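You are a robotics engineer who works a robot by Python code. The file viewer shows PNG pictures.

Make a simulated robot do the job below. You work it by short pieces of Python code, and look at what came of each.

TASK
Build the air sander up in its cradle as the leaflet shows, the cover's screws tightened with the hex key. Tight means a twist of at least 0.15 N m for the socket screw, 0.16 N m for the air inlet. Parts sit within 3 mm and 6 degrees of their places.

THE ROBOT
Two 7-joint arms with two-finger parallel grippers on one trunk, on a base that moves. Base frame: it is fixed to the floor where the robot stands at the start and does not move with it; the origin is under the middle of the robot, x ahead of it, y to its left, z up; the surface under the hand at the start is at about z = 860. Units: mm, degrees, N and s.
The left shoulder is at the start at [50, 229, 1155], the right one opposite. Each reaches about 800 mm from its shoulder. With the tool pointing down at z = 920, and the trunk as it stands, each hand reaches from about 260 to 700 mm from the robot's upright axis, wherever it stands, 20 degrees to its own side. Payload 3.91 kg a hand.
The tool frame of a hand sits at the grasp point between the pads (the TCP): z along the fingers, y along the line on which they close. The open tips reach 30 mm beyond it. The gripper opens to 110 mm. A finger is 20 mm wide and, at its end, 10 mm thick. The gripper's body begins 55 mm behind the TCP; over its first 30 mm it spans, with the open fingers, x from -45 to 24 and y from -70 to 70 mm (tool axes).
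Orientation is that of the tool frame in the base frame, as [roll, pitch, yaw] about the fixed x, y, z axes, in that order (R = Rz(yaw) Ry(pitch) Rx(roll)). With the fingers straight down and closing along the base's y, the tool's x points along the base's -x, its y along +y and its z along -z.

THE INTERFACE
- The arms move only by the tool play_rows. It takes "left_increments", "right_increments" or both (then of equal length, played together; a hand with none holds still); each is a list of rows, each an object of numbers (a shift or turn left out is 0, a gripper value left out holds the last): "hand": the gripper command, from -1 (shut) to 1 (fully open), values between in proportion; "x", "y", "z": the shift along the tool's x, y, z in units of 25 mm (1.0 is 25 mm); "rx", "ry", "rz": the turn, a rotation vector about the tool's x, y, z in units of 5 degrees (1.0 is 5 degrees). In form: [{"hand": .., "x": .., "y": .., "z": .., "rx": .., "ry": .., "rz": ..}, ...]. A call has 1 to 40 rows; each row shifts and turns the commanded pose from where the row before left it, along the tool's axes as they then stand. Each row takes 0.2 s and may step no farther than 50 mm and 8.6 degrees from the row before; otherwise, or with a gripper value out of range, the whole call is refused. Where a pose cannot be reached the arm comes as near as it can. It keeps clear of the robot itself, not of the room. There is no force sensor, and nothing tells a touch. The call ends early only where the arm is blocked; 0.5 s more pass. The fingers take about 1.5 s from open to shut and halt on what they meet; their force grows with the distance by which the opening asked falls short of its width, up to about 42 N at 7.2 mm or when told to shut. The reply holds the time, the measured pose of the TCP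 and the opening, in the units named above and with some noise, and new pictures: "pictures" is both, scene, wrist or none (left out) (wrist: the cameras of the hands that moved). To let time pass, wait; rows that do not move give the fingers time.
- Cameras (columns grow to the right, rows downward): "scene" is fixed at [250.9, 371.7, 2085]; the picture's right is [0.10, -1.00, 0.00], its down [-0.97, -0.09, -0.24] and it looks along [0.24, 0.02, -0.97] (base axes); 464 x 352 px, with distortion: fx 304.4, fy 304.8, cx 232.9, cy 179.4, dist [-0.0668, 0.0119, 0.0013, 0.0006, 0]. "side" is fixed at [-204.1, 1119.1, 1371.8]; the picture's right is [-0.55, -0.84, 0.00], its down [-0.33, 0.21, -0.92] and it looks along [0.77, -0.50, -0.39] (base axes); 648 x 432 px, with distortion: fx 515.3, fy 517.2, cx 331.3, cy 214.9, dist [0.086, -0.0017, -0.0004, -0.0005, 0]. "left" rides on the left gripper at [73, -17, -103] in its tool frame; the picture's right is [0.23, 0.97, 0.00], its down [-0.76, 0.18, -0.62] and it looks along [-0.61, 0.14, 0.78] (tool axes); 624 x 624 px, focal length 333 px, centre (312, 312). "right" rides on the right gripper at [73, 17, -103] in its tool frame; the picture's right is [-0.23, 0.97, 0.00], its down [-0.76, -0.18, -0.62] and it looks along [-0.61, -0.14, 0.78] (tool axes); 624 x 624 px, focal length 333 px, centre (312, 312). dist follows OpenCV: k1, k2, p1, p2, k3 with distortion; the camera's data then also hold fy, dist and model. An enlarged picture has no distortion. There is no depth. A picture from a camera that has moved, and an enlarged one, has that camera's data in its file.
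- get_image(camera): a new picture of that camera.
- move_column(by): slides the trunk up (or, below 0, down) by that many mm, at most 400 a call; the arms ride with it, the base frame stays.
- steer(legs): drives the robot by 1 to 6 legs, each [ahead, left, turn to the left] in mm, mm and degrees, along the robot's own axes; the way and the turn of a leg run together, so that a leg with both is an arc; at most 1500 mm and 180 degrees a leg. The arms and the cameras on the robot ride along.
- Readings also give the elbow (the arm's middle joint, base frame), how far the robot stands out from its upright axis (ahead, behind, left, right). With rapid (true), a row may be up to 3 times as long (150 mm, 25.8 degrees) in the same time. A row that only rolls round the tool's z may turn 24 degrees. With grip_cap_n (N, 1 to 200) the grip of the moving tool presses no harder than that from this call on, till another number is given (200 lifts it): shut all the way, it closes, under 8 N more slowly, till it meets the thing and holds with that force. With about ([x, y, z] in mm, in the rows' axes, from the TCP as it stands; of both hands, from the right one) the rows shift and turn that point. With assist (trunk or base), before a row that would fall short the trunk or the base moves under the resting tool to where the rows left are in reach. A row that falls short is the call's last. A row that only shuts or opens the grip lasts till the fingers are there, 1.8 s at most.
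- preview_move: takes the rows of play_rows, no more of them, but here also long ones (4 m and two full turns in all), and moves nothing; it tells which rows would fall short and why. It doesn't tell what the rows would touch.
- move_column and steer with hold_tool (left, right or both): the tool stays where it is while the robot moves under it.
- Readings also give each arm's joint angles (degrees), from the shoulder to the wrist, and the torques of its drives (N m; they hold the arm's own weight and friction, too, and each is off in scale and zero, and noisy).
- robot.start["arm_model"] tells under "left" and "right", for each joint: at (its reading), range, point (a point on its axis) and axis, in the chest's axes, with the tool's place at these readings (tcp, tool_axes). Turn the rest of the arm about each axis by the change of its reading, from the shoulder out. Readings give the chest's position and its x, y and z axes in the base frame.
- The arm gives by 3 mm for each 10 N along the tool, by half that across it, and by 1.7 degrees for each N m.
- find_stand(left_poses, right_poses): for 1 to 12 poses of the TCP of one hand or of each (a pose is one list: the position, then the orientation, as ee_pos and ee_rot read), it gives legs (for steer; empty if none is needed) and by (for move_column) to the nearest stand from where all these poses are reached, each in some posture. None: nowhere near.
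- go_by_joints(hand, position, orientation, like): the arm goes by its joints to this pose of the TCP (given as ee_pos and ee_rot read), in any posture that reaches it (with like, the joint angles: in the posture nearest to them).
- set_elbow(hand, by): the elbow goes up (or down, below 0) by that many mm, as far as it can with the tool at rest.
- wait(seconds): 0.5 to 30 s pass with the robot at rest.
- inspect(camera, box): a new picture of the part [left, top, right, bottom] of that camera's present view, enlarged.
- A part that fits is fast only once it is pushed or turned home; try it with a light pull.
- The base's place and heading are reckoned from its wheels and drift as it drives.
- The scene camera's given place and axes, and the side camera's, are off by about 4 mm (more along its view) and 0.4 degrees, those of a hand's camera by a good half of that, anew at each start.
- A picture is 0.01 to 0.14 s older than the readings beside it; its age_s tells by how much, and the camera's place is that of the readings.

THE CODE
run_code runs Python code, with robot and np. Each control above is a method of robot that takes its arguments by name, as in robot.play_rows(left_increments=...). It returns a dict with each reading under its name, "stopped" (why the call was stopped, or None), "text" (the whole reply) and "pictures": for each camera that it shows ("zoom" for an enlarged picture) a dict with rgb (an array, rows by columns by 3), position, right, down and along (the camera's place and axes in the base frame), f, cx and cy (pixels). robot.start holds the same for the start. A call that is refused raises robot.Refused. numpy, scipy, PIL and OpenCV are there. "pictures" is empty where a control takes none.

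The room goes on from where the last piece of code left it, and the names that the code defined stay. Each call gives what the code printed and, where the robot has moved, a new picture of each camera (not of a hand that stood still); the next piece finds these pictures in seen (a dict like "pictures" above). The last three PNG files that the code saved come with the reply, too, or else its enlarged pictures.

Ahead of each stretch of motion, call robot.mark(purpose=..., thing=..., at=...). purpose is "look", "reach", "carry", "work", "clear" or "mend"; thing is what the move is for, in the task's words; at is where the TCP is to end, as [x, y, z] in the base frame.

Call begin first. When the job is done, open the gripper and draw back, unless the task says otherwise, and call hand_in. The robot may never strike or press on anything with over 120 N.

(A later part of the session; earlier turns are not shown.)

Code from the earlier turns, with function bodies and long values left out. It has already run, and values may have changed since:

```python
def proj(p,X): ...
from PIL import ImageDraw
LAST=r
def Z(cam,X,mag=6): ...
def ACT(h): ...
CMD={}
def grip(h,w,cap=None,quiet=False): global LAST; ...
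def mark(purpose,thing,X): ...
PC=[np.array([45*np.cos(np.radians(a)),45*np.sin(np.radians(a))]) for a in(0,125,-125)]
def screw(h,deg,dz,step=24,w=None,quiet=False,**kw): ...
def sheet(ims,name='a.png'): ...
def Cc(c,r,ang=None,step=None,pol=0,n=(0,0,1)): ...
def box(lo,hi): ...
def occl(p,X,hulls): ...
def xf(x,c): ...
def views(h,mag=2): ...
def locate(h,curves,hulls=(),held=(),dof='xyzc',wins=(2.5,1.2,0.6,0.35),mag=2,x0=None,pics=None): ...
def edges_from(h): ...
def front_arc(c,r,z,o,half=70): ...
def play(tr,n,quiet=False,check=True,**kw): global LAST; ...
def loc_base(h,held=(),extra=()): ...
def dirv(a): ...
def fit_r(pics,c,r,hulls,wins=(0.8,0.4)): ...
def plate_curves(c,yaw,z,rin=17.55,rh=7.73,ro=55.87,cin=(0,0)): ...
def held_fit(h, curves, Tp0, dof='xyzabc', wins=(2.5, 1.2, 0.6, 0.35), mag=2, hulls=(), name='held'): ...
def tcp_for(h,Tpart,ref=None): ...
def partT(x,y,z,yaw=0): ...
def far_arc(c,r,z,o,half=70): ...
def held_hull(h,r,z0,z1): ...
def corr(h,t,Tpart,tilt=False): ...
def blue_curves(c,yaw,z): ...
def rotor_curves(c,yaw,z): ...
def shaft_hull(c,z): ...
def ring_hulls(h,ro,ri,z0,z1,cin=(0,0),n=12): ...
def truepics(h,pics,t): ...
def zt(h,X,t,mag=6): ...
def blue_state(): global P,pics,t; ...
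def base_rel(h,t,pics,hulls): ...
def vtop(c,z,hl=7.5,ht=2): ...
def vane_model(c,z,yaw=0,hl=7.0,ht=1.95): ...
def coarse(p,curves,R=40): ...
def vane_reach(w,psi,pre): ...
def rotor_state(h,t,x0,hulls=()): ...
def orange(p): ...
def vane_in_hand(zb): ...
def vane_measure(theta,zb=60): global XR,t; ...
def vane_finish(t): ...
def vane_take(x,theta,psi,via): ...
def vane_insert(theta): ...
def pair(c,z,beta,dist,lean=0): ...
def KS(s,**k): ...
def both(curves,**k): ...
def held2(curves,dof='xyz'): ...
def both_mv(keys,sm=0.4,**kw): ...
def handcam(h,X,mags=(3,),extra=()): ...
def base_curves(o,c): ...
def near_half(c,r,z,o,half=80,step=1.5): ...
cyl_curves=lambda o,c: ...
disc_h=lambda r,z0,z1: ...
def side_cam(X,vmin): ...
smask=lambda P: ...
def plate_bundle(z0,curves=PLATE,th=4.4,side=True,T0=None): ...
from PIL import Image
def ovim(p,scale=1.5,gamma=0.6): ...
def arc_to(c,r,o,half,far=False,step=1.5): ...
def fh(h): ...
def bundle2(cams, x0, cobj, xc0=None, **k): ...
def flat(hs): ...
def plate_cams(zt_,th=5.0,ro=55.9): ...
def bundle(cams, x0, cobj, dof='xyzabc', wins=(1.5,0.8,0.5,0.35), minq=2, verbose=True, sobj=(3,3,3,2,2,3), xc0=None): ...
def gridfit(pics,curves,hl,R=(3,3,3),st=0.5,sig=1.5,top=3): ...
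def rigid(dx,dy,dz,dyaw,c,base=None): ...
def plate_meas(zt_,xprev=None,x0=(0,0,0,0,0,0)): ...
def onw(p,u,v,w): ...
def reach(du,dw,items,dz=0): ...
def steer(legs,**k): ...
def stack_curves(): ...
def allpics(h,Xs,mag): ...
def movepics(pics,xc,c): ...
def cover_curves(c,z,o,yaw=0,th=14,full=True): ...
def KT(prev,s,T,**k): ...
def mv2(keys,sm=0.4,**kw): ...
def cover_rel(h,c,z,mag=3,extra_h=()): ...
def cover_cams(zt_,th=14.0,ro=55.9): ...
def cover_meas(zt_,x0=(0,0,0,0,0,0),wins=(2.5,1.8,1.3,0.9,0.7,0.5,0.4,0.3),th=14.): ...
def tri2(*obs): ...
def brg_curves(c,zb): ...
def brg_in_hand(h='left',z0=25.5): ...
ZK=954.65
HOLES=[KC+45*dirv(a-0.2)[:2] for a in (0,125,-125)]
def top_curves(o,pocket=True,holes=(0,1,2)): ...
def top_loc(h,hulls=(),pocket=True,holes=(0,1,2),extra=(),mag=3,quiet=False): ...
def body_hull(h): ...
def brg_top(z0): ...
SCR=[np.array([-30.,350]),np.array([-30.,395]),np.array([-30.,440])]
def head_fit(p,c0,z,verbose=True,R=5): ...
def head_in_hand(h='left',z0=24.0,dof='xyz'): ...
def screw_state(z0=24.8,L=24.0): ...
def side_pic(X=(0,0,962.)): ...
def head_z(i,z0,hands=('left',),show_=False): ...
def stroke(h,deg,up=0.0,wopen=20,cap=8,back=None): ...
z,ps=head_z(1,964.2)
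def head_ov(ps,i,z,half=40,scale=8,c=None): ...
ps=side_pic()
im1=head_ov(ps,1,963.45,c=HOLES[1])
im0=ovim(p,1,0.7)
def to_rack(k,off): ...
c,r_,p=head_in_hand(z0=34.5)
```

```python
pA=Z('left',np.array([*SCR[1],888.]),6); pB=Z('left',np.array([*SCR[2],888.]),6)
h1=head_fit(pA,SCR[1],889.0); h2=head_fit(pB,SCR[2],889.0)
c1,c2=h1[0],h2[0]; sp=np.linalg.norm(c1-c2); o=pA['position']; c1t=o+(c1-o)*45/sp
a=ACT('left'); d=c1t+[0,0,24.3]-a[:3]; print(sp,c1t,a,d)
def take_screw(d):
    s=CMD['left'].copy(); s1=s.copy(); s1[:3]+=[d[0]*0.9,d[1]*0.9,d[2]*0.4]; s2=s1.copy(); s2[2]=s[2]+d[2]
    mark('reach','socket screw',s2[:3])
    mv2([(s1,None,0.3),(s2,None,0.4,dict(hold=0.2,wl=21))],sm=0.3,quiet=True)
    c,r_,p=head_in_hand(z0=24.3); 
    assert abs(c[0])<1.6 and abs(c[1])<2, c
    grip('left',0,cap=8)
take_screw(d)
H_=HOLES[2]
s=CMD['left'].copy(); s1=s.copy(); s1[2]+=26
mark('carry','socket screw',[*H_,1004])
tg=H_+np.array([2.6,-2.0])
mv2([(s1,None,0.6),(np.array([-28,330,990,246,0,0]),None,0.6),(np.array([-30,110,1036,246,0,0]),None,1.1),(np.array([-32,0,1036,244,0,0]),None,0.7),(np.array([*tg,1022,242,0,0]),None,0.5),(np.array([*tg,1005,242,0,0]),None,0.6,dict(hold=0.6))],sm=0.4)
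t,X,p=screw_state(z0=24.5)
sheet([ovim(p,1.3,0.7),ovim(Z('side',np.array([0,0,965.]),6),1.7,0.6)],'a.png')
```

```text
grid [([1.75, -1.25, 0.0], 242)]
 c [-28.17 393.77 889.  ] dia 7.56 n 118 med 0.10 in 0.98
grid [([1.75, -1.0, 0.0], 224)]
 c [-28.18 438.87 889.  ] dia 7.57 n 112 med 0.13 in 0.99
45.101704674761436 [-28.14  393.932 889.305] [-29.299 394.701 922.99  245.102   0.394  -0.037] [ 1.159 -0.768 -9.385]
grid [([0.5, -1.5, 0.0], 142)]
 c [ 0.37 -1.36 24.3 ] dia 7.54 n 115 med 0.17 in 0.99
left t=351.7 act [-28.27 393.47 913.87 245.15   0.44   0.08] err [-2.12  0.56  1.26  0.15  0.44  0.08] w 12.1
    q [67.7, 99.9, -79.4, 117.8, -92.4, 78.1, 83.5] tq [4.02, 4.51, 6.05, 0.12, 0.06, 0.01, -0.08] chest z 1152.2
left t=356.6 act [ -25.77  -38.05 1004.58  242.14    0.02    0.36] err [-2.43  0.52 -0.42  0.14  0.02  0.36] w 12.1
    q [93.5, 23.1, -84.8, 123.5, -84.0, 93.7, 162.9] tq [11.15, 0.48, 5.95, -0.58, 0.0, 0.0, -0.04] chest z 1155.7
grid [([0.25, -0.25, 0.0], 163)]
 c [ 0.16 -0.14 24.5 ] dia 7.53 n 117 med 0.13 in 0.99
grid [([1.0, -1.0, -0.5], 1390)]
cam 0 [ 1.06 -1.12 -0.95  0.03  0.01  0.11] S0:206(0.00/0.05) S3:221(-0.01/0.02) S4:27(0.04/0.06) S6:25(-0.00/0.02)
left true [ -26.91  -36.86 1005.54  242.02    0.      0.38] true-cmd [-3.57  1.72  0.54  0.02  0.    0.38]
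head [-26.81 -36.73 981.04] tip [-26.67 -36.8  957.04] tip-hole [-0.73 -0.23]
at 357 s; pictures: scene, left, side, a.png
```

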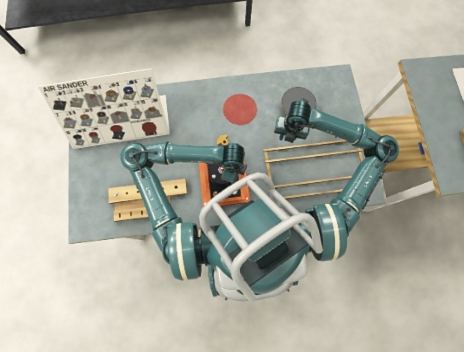

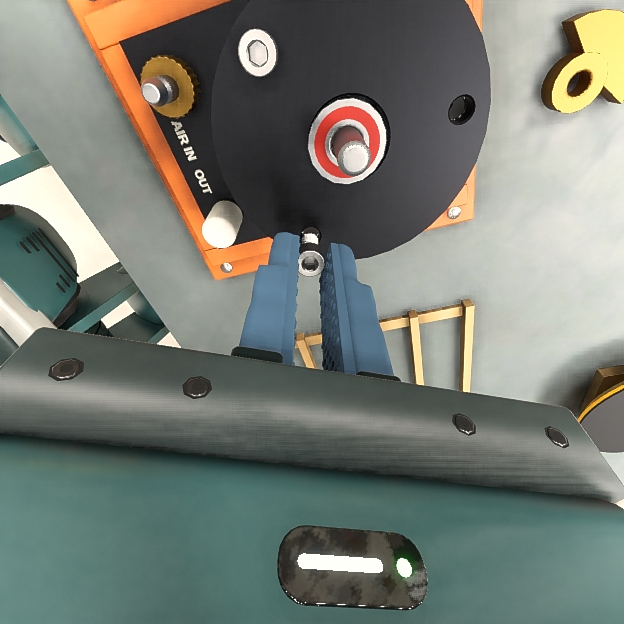

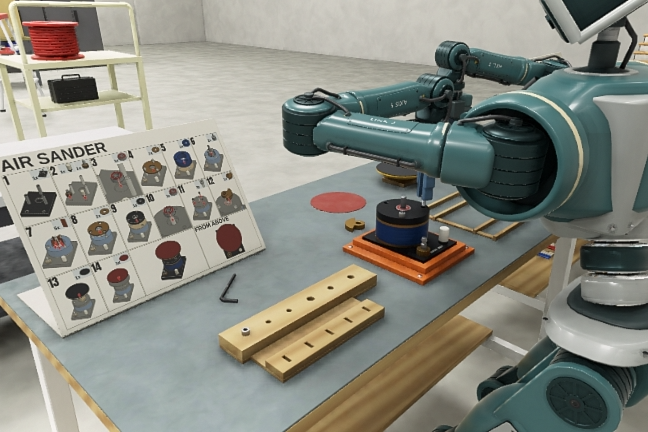

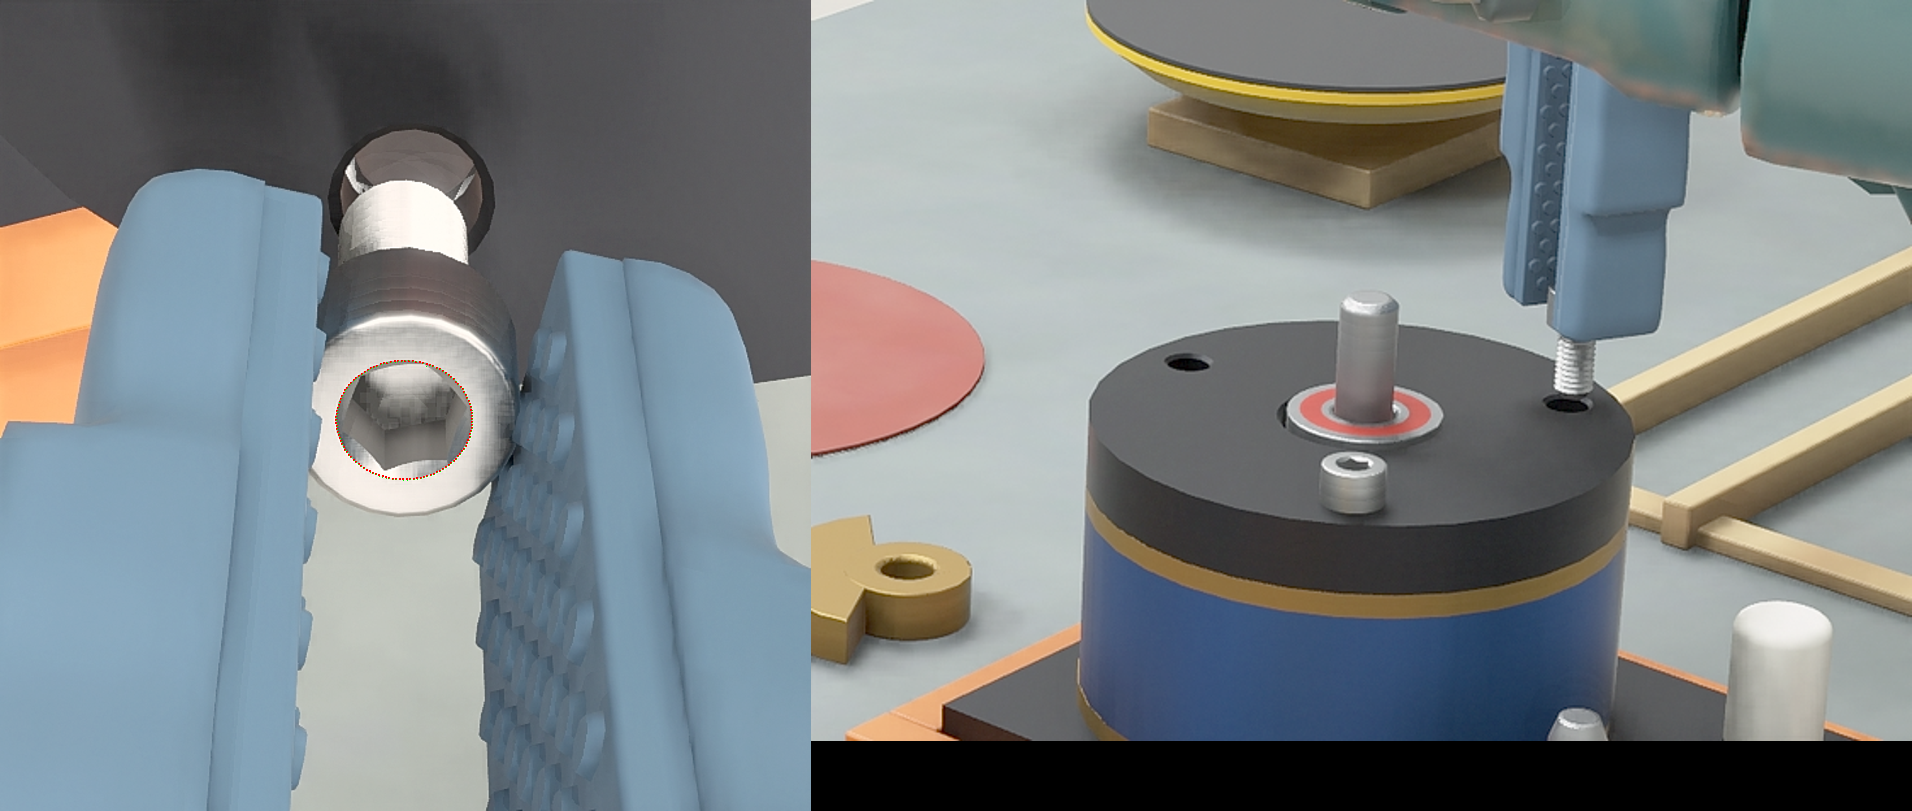

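```python
s=CMD['left'].copy(); s1=s.copy(); s1[:3]+=[0.85,0.3,-1.0]; s2=s1.copy(); s2[2]-=13.6
mark('carry','socket screw',s2[:3])
mv2([(s1,None,0.4,dict(hold=0.2)),(s2,None,1.3,dict(hold=0.3))],sm=0.3)
t,X,p=screw_state(z0=24.4)
sheet([ovim(p,1.3,0.7),ovim(Z('side',np.array([0,0,965.]),6),1.7,0.6)],'a.png')
```

```text
left t=358.7 act [-25.03 -37.6  992.52 242.21  -0.09   0.34] err [-2.54  0.67  2.12  0.21 -0.09  0.34] w 12.2
    q [92.1, 23.4, -86.2, 123.6, -86.1, 92.6, 162.5] tq [10.73, 1.1, 5.23, -1.1, -0.18, 0.58, -0.06] chest z 1155.8
grid [([0.0, -0.25, 0.0], 157)]
 c [-0.05 -0.15 24.4 ] dia 7.49 n 108 med 0.11 in 1.00
grid [([0.5, -1.0, 0.0], 1101)]
cam 0 [ 0.47 -1.01 -0.    0.04  0.01 -0.05] S0:184(0.00/0.05) S3:225(-0.01/0.03) S4:32(0.06/0.06)
left true [-25.47 -36.59 992.54 242.27  -0.12   0.37] true-cmd [-2.98  1.68  2.14  0.27 -0.12  0.37]
head [-25.52 -36.68 968.14] tip [-25.4  -36.79 944.14] tip-hole [ 0.53 -0.22]
at 359 s; pictures: scene, left, side, a.png
```

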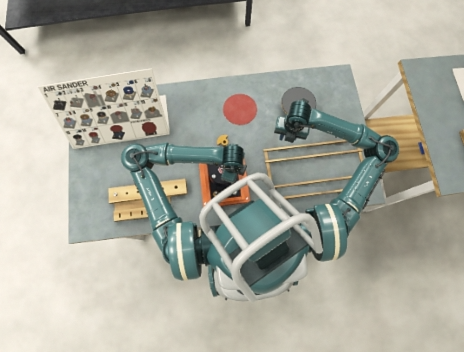

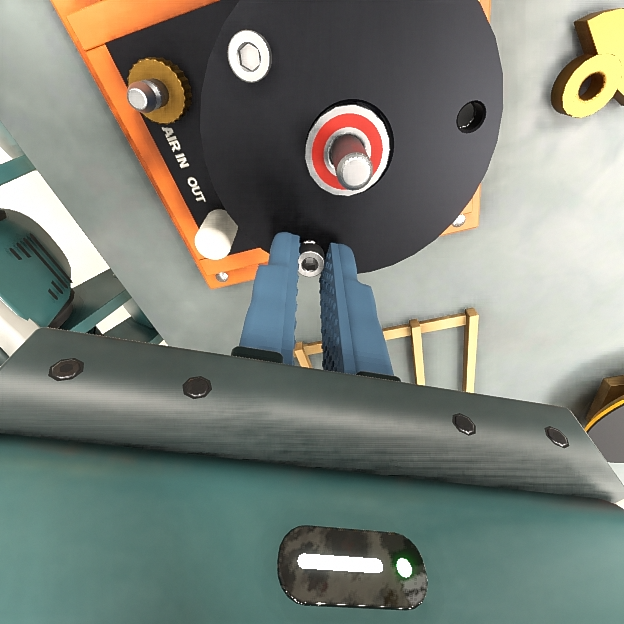

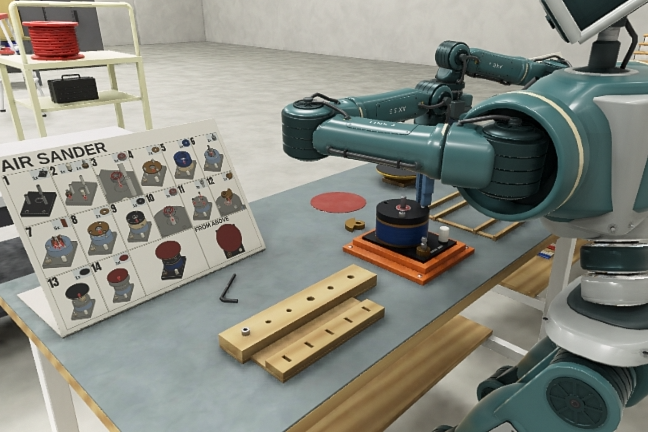

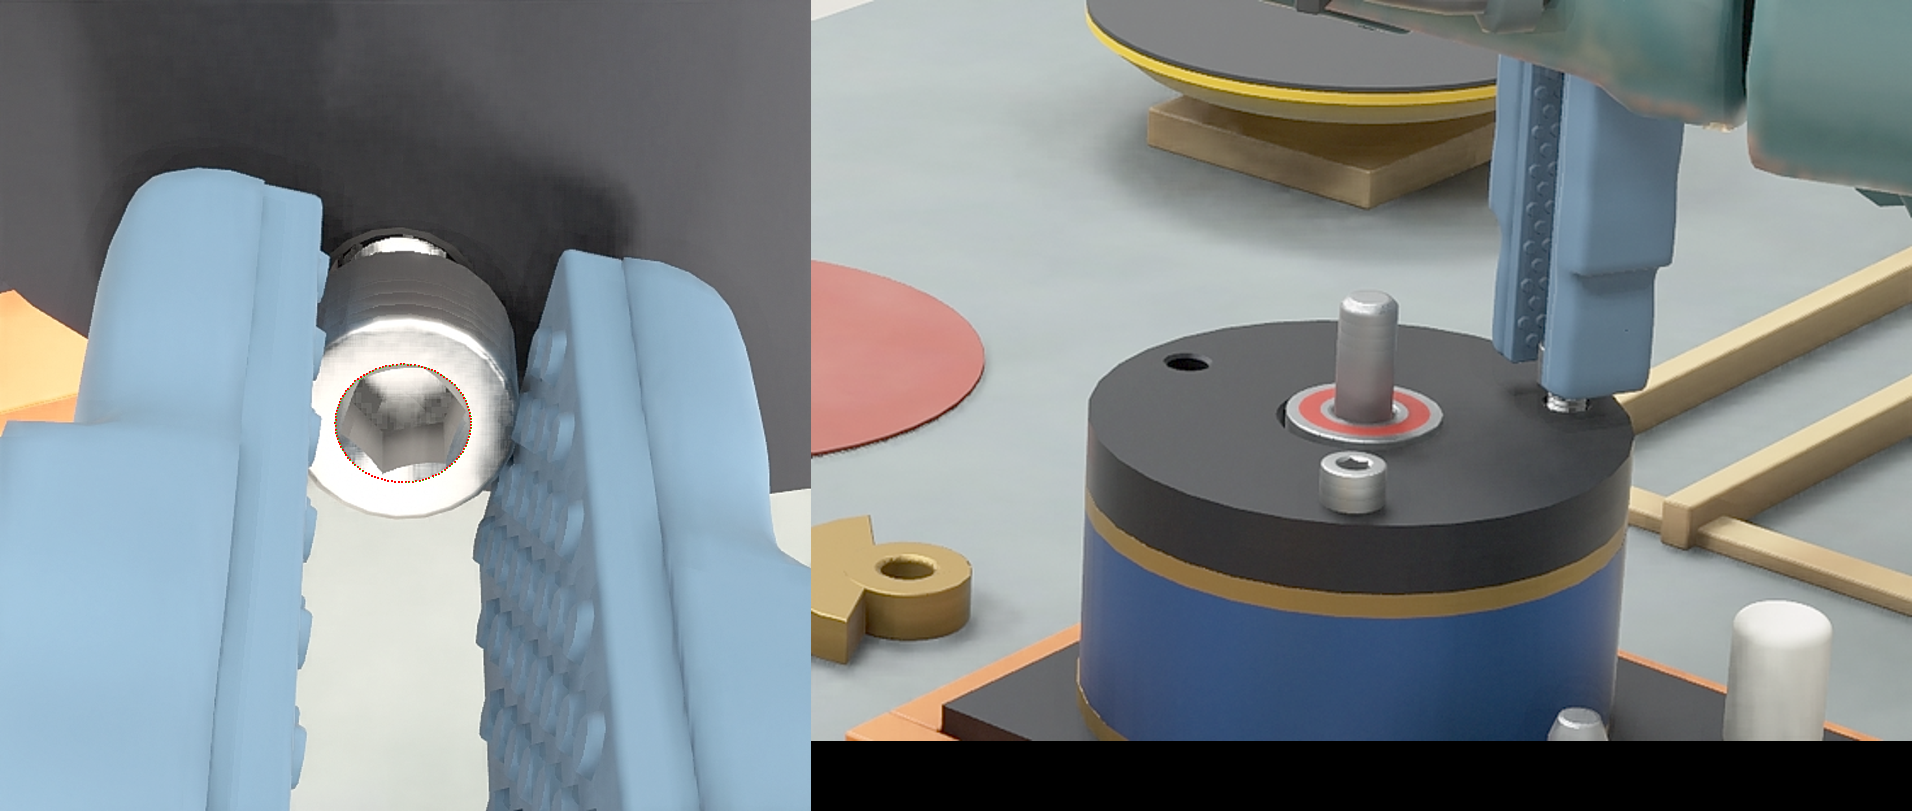

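```python
CMD['left'][0]-=0.0
mark('work','socket screw',CMD['left'][:3])
screw('left',320,-0.9)
t,X,p=screw_state(z0=24.0)
ps=side_pic(); sheet([ovim(p,1,0.7),head_ov(ps,2,966.7,c=HOLES[2])],'a.png')
```

```text
left t=362.1 act [-24.09 -37.51 989.6  -78.    -0.11   0.2 ] err [-1.6   0.76  0.1   0.   -0.11  0.2 ] w 12.1
    q [86.6, 22.8, -82.0, 123.6, -89.2, 97.3, -157.4] tq [10.83, 0.17, 4.36, -0.69, 0.22, 0.62, -0.12] chest z 1158.5
grid [([0.0, -0.25, 0.0], 132)]
 c [ 0.03 -0.18 24.  ] dia 7.50 n 111 med 0.18 in 0.95
grid [([1.5, -1.0, -1.5], 1243)]
cam 0 [ 1.78 -1.02 -1.5   0.14  0.03  0.13] S0:219(-0.02/0.06) S1:31(0.10/0.10) S2:46(0.03/0.08) S3:128(-0.01/0.02) S4:58(0.03/0.04)
left true [-25.97 -36.34 991.18 -78.12  -0.25   0.2 ] true-cmd [-3.48  1.93  1.68 -0.12 -0.25  0.2 ]
head [-26.05 -36.43 967.18] tip [-25.95 -36.52 943.18] tip-hole [-0.01  0.05]
at 362 s; pictures: scene, left, side, a.png
```

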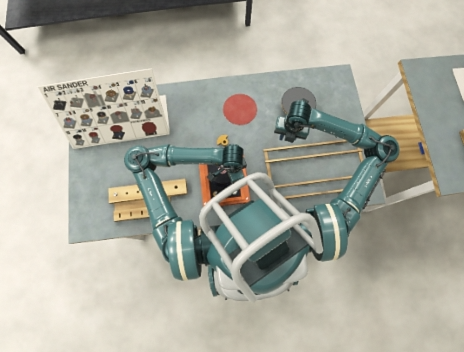

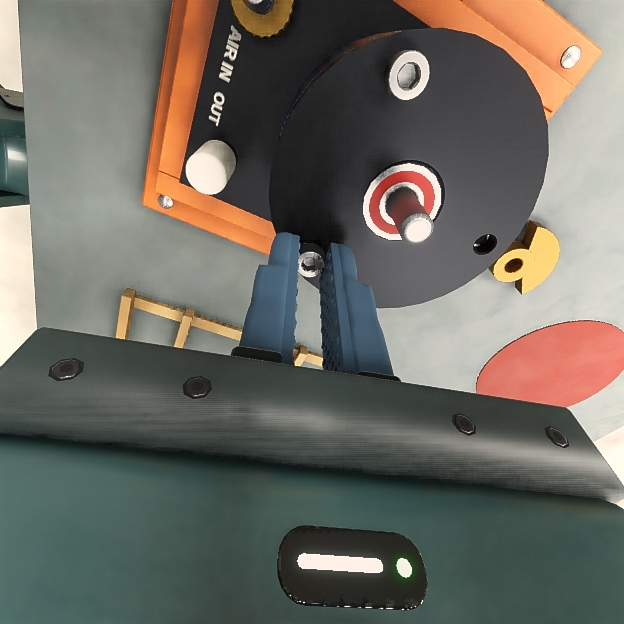

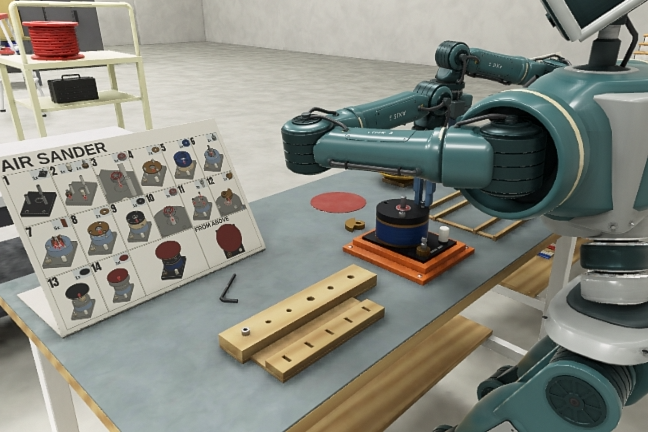

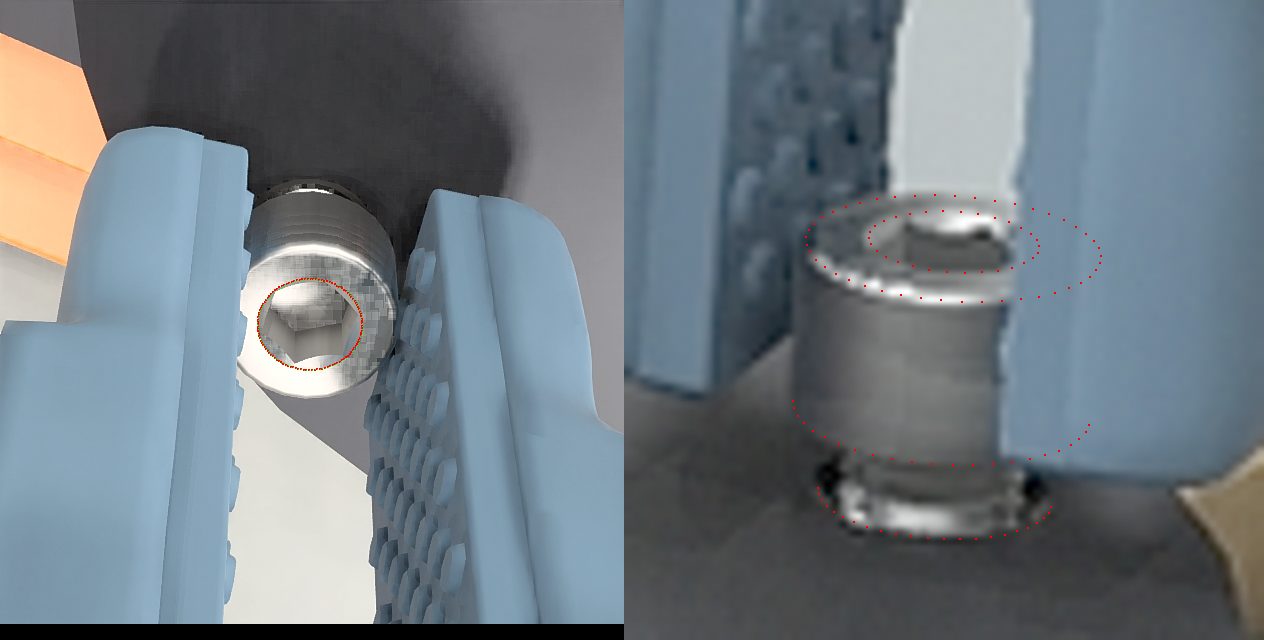

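```python
for k in range(3): stroke('left',320,up=-0.1)
print(CMD['left'],LAST['left_width'],LAST['left_joint angles'],LAST['chest position'])
t,X,p=screw_state(z0=24.0)
ps=side_pic(); im1=head_ov(ps,2,963.4,c=HOLES[2]); im0=ovim(p,1,0.7)
FILLED=[HOLES[1],HOLES[2]]
s=CMD['left'].copy(); s1=s.copy(); s1[2]=1022; s1[3]+=10
mark('clear','socket screw',s1[:3])
grip('left',24,cap=8,quiet=True)
mark('reach','socket screw',[*SCR[2],922])
c=SCR[2]+np.array([3.6,-2.0])
mv2([(s1,None,0.6),(np.array([-25,200,1018,10,0,0]),None,1.9),(np.array([*c,955,85,0,0]),None,1.9),(np.array([*c,922,90,0,0]),None,0.6,dict(hold=0.4))],sm=0.5)
c,r_,p=head_in_hand(z0=33.6)
sheet([im0,im1,ovim(p,1,0.7)],'a.png')
```

```text
[-22.489 -38.272 985.867 -78.      0.      0.   ] 12.8 [85.2, 22.8, -82.4, 123.6, -90.7, 97.2, -158.1] [252.6, 297.1, 1161.0]
grid [([-1.25, 0.0, 0.0], 129)]
 c [-1.15  0.13 24.  ] dia 7.62 n 95 med 0.16 in 0.98
grid [([1.5, -0.5, -0.5], 1170)]
cam 0 [ 1.59 -0.5  -0.6   0.1   0.05  0.18] S0:211(-0.02/0.07) S1:33(0.12/0.14) S2:41(0.03/0.07) S3:122(-0.00/0.02) S4:58(0.04/0.06)
left true [-25.94 -36.49 985.76 -78.59  -0.18   0.15] true-cmd [-3.45  1.79 -0.11 -0.59 -0.18  0.15]
head [-25.51 -37.65 961.76] tip [-25.43 -37.71 937.76] tip-hole [ 0.51 -1.14]
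left t=394.3 act [-29.13 439.15 923.49  89.87  -0.03  -0.19] err [-2.73  1.15  1.49 -0.13 -0.03 -0.19] w 24.1
    q [68.4, 101.5, -79.5, 110.1, -89.8, 78.2, -81.2] tq [3.66, 3.96, 6.19, -0.22, 0.05, -0.04, -0.08] chest z 1156.4
grid [([-0.25, 0.75, 0.0], 176)]
 c [-0.39  0.81 33.6 ] dia 7.48 n 119 med 0.16 in 0.98
at 394 s; pictures: scene, left, side, a.png
```

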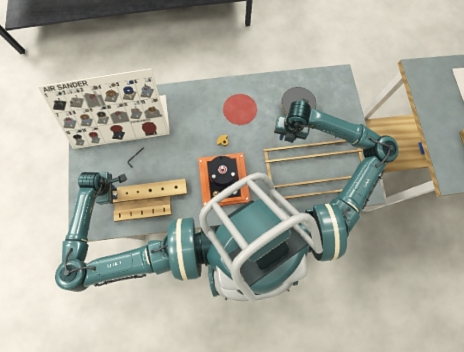

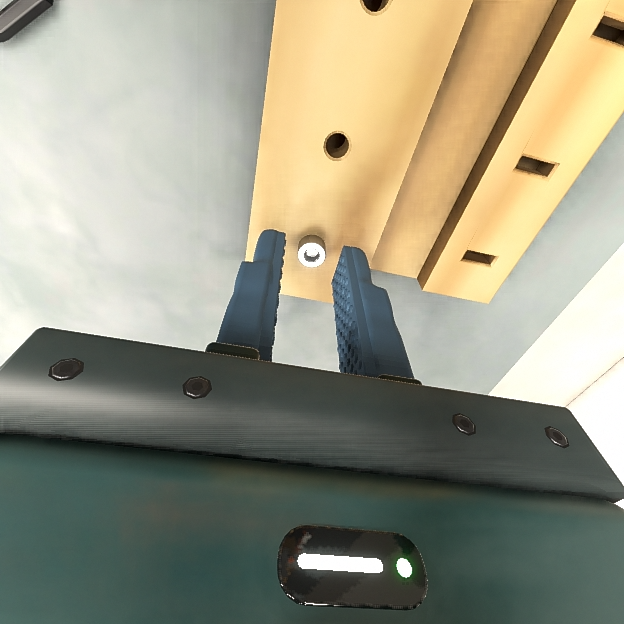

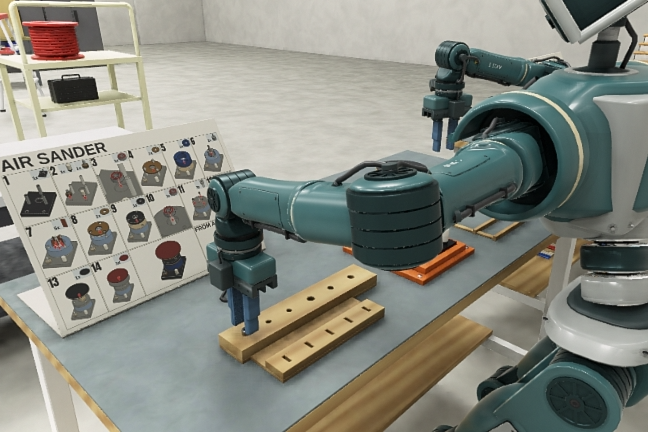

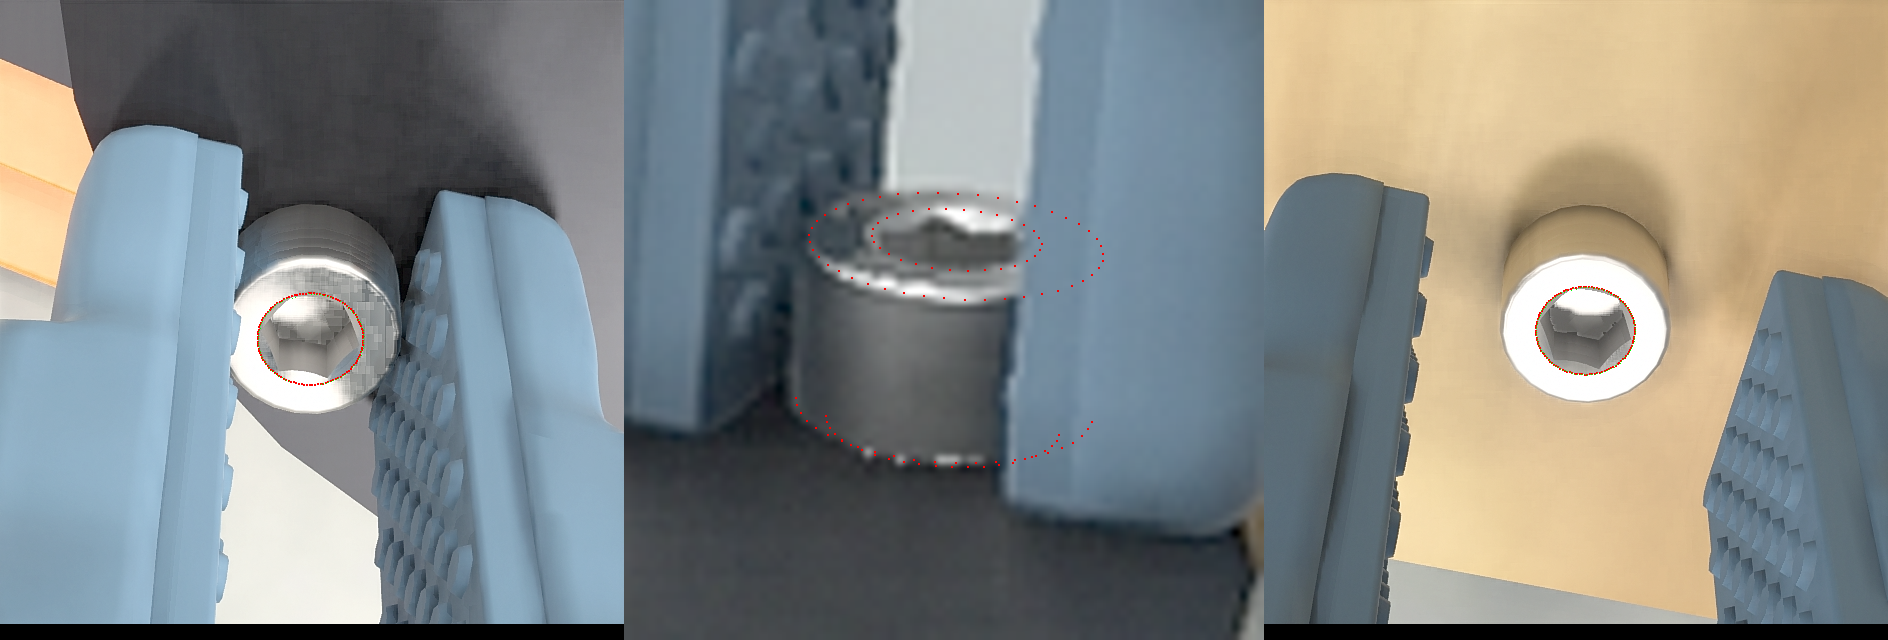

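```python
take_screw(np.array([-0.9,0.7,-9.8]))
H_=HOLES[0]
s=CMD['left'].copy(); s1=s.copy(); s1[2]+=26
mark('carry','socket screw',[*H_,1004])
tg=H_+np.array([3.2,-1.6])
mv2([(s1,None,0.6),(np.array([-15,370,995,118,0,0]),None,0.8),(np.array([40,130,1030,195,0,0]),None,1.9),(np.array([*tg,1022,238,0,0]),None,1.2),(np.array([*tg,1005,240,0,0]),None,0.6,dict(hold=0.6))],sm=0.4)
t,X,p=screw_state(z0=24.5)
sheet([ovim(p,1.3,0.7),ovim(Z('side',np.array([0,0,965.]),6),1.7,0.6)],'a.png')
```

```text
grid [([0.25, 1.5, 0.0], 171)]
 c [ 0.25  1.42 24.3 ] dia 7.59 n 120 med 0.16 in 0.99
left t=396.6 act [-26.68 440.68 911.97  89.82  -0.03  -0.23] err [ 0.53  2.05 -0.23 -0.18 -0.03 -0.23] w 12.7
    q [67.3, 101.1, -80.6, 109.4, -90.3, 76.2, -81.5] tq [3.82, 4.88, 6.32, -0.36, 0.1, 0.0, -0.1] chest z 1156.4
left t=402.5 act [  46.92    0.75 1005.81  240.02    0.16    0.05] err [-1.28  2.31  0.81  0.02  0.16  0.05] w 12.6
    q [91.0, 29.6, -82.5, 113.4, -86.1, 97.0, 144.1] tq [12.67, -0.65, 6.28, -0.4, 0.05, 0.1, -0.04] chest z 1153.1
grid [([0.25, 0.0, 0.0], 148)]
 c [ 0.19  0.19 24.5 ] dia 7.64 n 105 med 0.12 in 1.00
grid [([0.5, 1.0, -1.0], 1101)]
cam 0 [ 0.87  1.06 -0.37  0.19 -0.08 -0.29] S0:236(-0.02/0.06) S1:65(-0.02/0.07) S2:61(0.05/0.05) S3:238(-0.01/0.02) S4:27(-0.01/0.05)
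left true [  46.12    0.09 1006.11  240.31   -0.05    0.08] true-cmd [-2.08  1.65  1.11  0.31 -0.05  0.08]
head [ 46.39   0.14 981.61] tip [ 46.41   0.1  957.61] tip-hole [1.41 0.06]
at 403 s; pictures: scene, left, side, a.png
```

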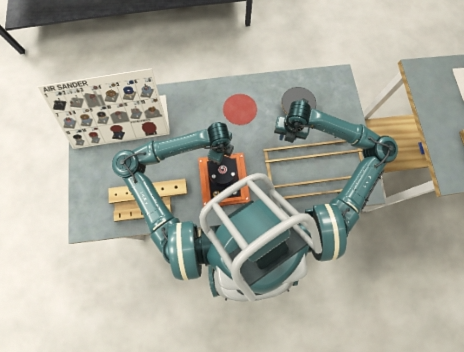

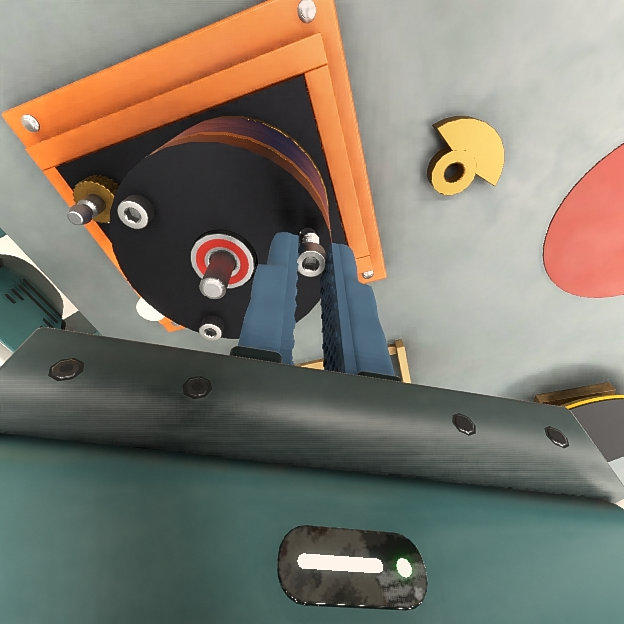

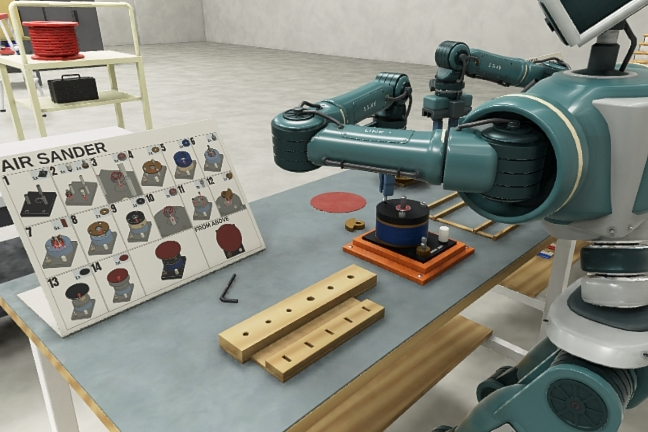

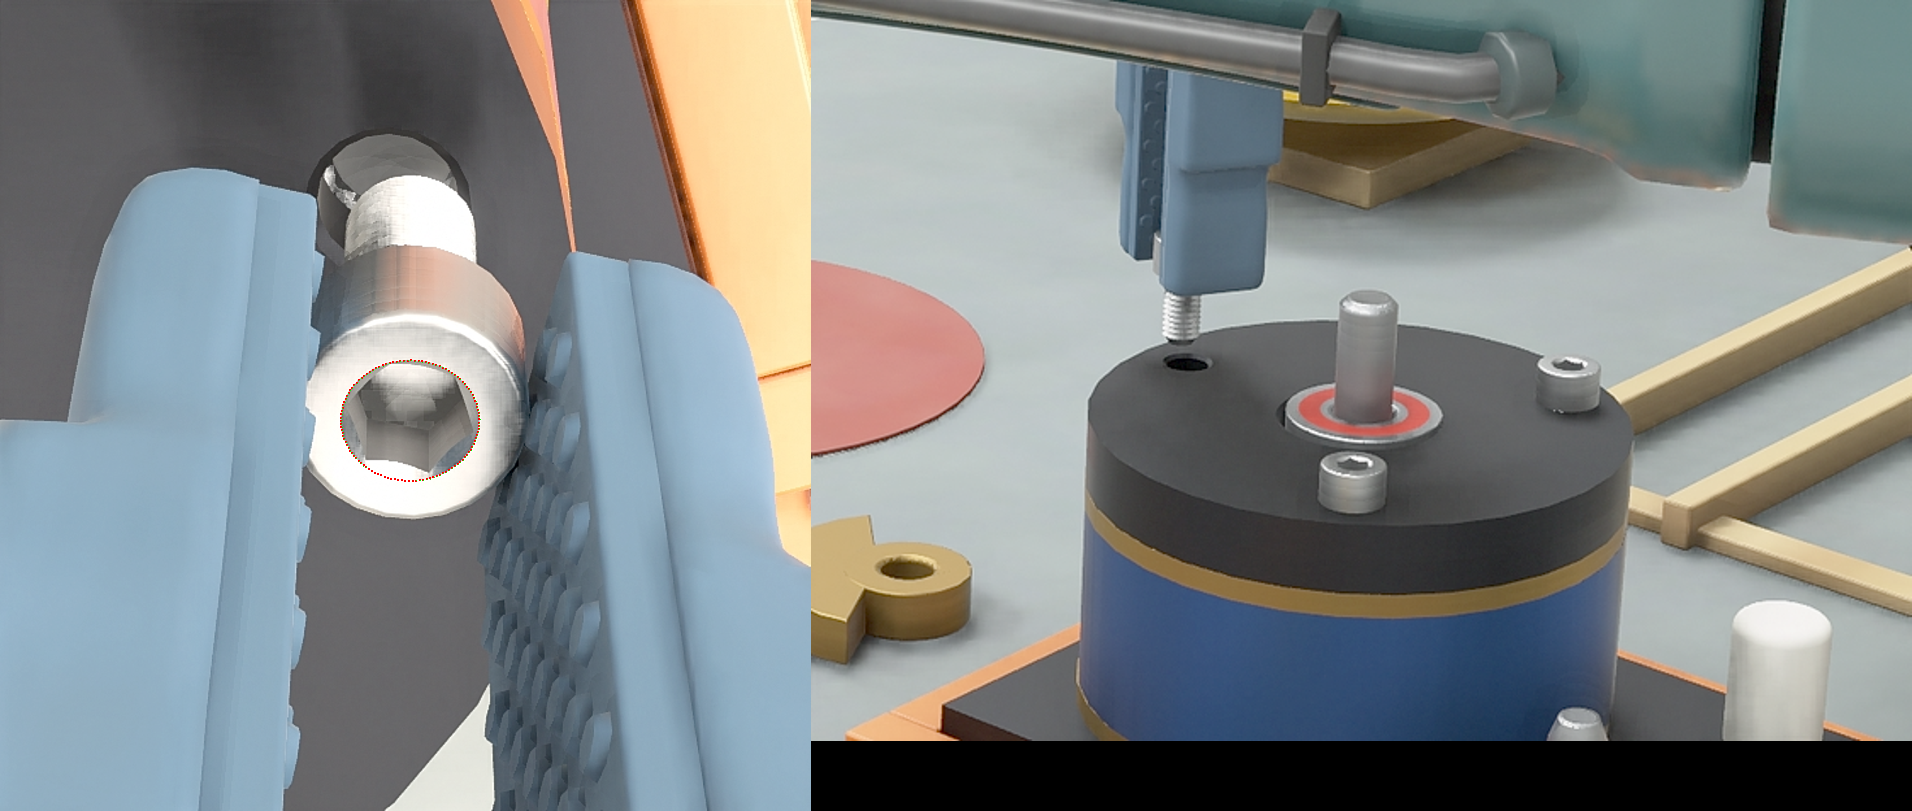

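```python
s=CMD['left'].copy(); s1=s.copy(); s1[:4]+=[-1.25,-0.05,-1.2,4]; s2=s1.copy(); s2[2]-=14.0; s2[3]+=12
mark('carry','socket screw',s2[:3])
mv2([(s1,None,0.4,dict(hold=0.2)),(s2,None,1.3,dict(hold=0.3))],sm=0.3)
t,X,p=screw_state(z0=24.4)
sheet([ovim(p,1.3,0.7),ovim(Z('side',np.array([0,0,965.]),6),1.7,0.6)],'a.png')
```

```text
left t=405.0 act [ 46.06  -1.29 991.25 255.99   0.12   0.01] err [-0.89  0.32  1.45 -0.01  0.12  0.01] w 12.7
    q [89.6, 29.7, -83.9, 113.9, -88.0, 95.6, 160.1] tq [11.72, -0.17, 5.64, 0.01, 0.17, 0.19, -0.09] chest z 1153.2
grid [([-0.5, 0.0, 0.0], 148)]
 c [-0.54  0.13 24.4 ] dia 7.63 n 119 med 0.15 in 0.97
grid [([0.5, -0.5, 1.0], 955)]
cam 0 [ 0.73 -0.75  0.77  0.07  0.04 -0.  ] S0:195(0.00/0.06) S1:54(-0.03/0.08) S2:54(0.04/0.04) S3:139(-0.02/0.03)
left true [ 45.31  -0.49 990.51 255.99   0.05   0.06] true-cmd [-1.64  1.12  0.71 -0.01  0.05  0.06]
head [ 45.33  -1.03 966.11] tip [ 45.36  -1.01 942.11] tip-hole [ 0.36 -1.05]
at 405 s; pictures: scene, left, side, a.png
```

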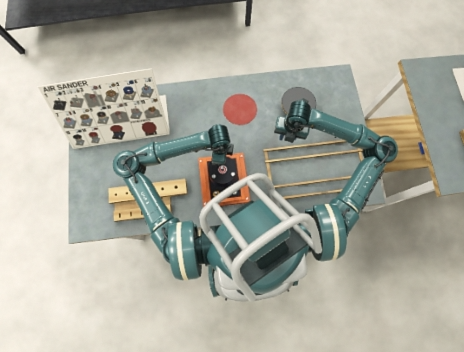

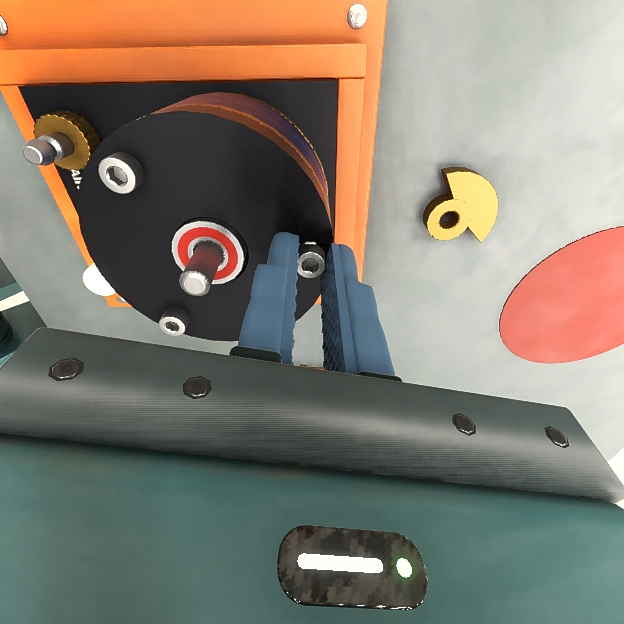

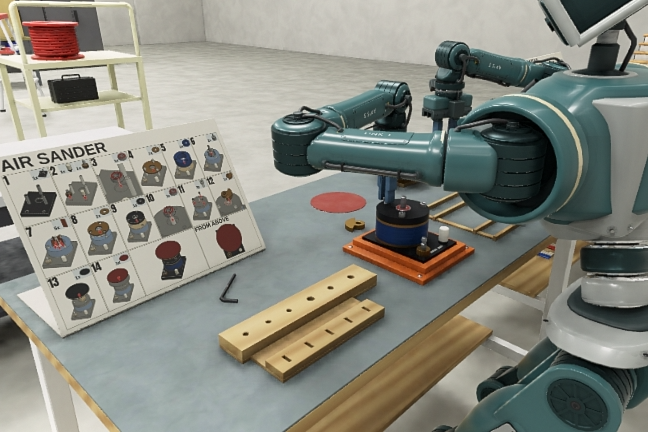

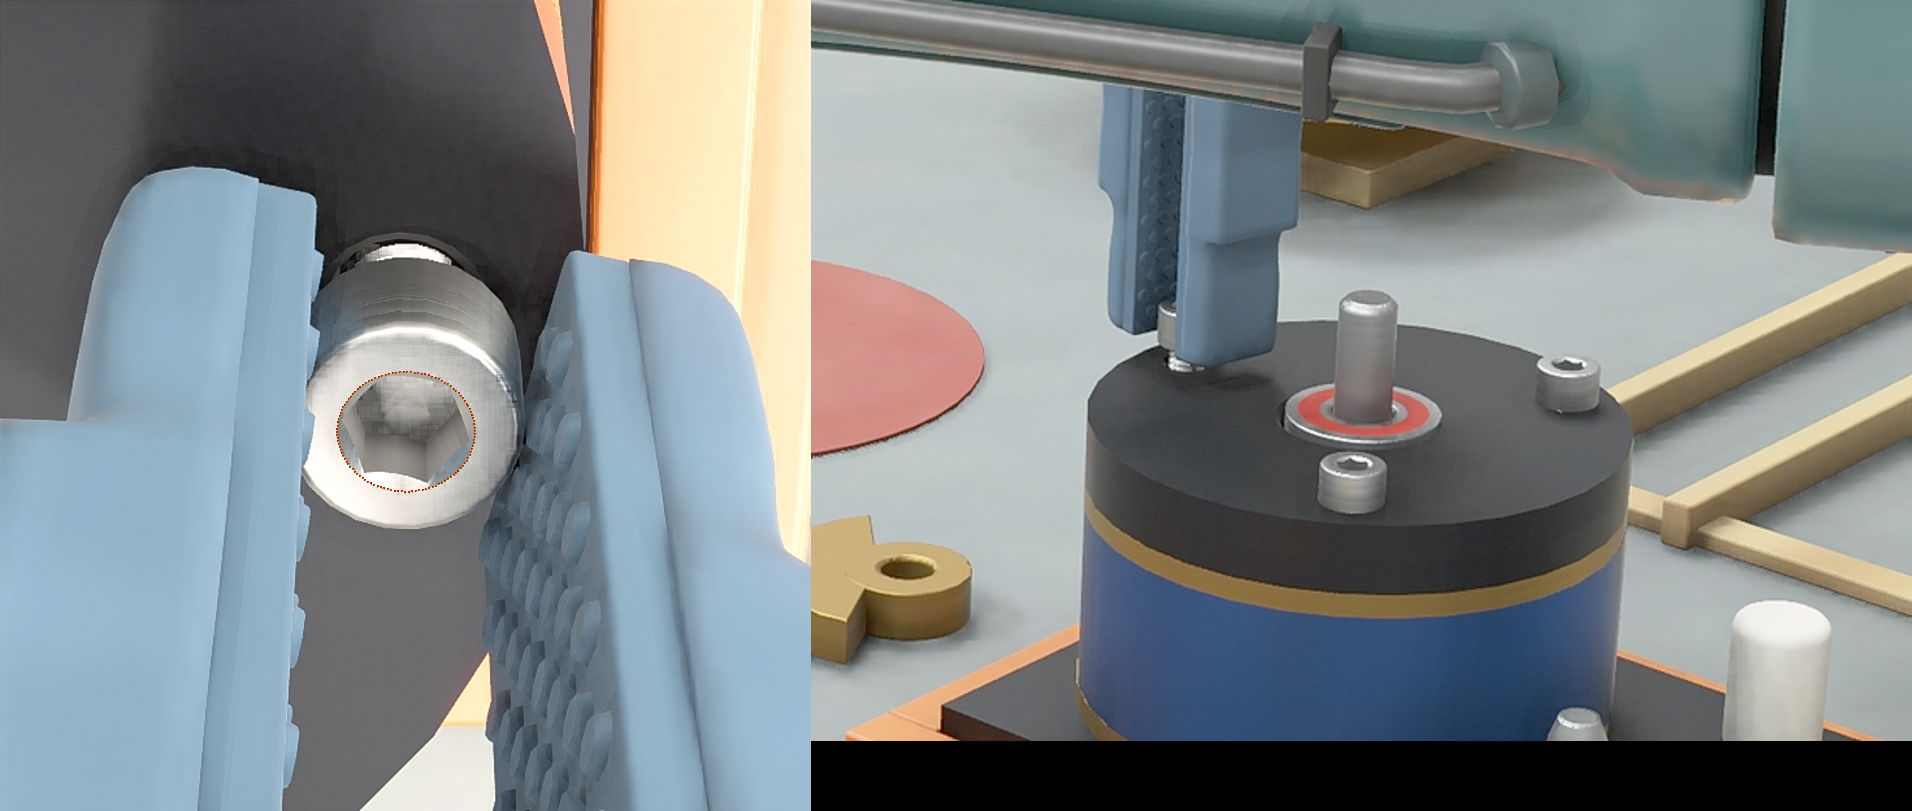

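```python
mark('work','socket screw',CMD['left'][:3])
screw('left',320,-0.8)
t,X,p=screw_state(z0=23.2)
ps=side_pic(); sheet([ovim(p,1,0.7),head_ov(ps,0,966.7,c=HOLES[0])],'a.png')
```

```text
left t=408.4 act [ 45.38   0.66 988.67 -63.96  -0.11   0.4 ] err [-1.57  2.27 -0.33  0.04 -0.11  0.4 ] w 12.4
    q [86.4, 29.7, -81.2, 114.3, -90.3, 97.7, -159.7] tq [11.82, 0.05, 5.92, 0.14, 0.06, -0.04, 0.01] chest z 1153.8
grid [([-0.5, 0.0, 0.0], 174)]
 c [-0.54 -0.02 23.2 ] dia 7.49 n 118 med 0.18 in 0.99
grid [([0.5, 0.5, -1.0], 1037)]
cam 0 [ 0.54  0.43 -1.04  0.15  0.04  0.  ] S0:211(-0.00/0.06) S1:16(0.16/0.16) S2:17(0.12/0.15) S3:175(-0.02/0.02)
left true [ 44.81   0.32 989.74 -63.96  -0.26   0.38] true-cmd [-2.14  1.93  0.74  0.04 -0.26  0.38]
head [ 45.21  -0.2  966.55] tip [ 45.4   -0.23 942.55] tip-hole [ 0.4  -0.27]
at 408 s; pictures: scene, left, side, a.png
```

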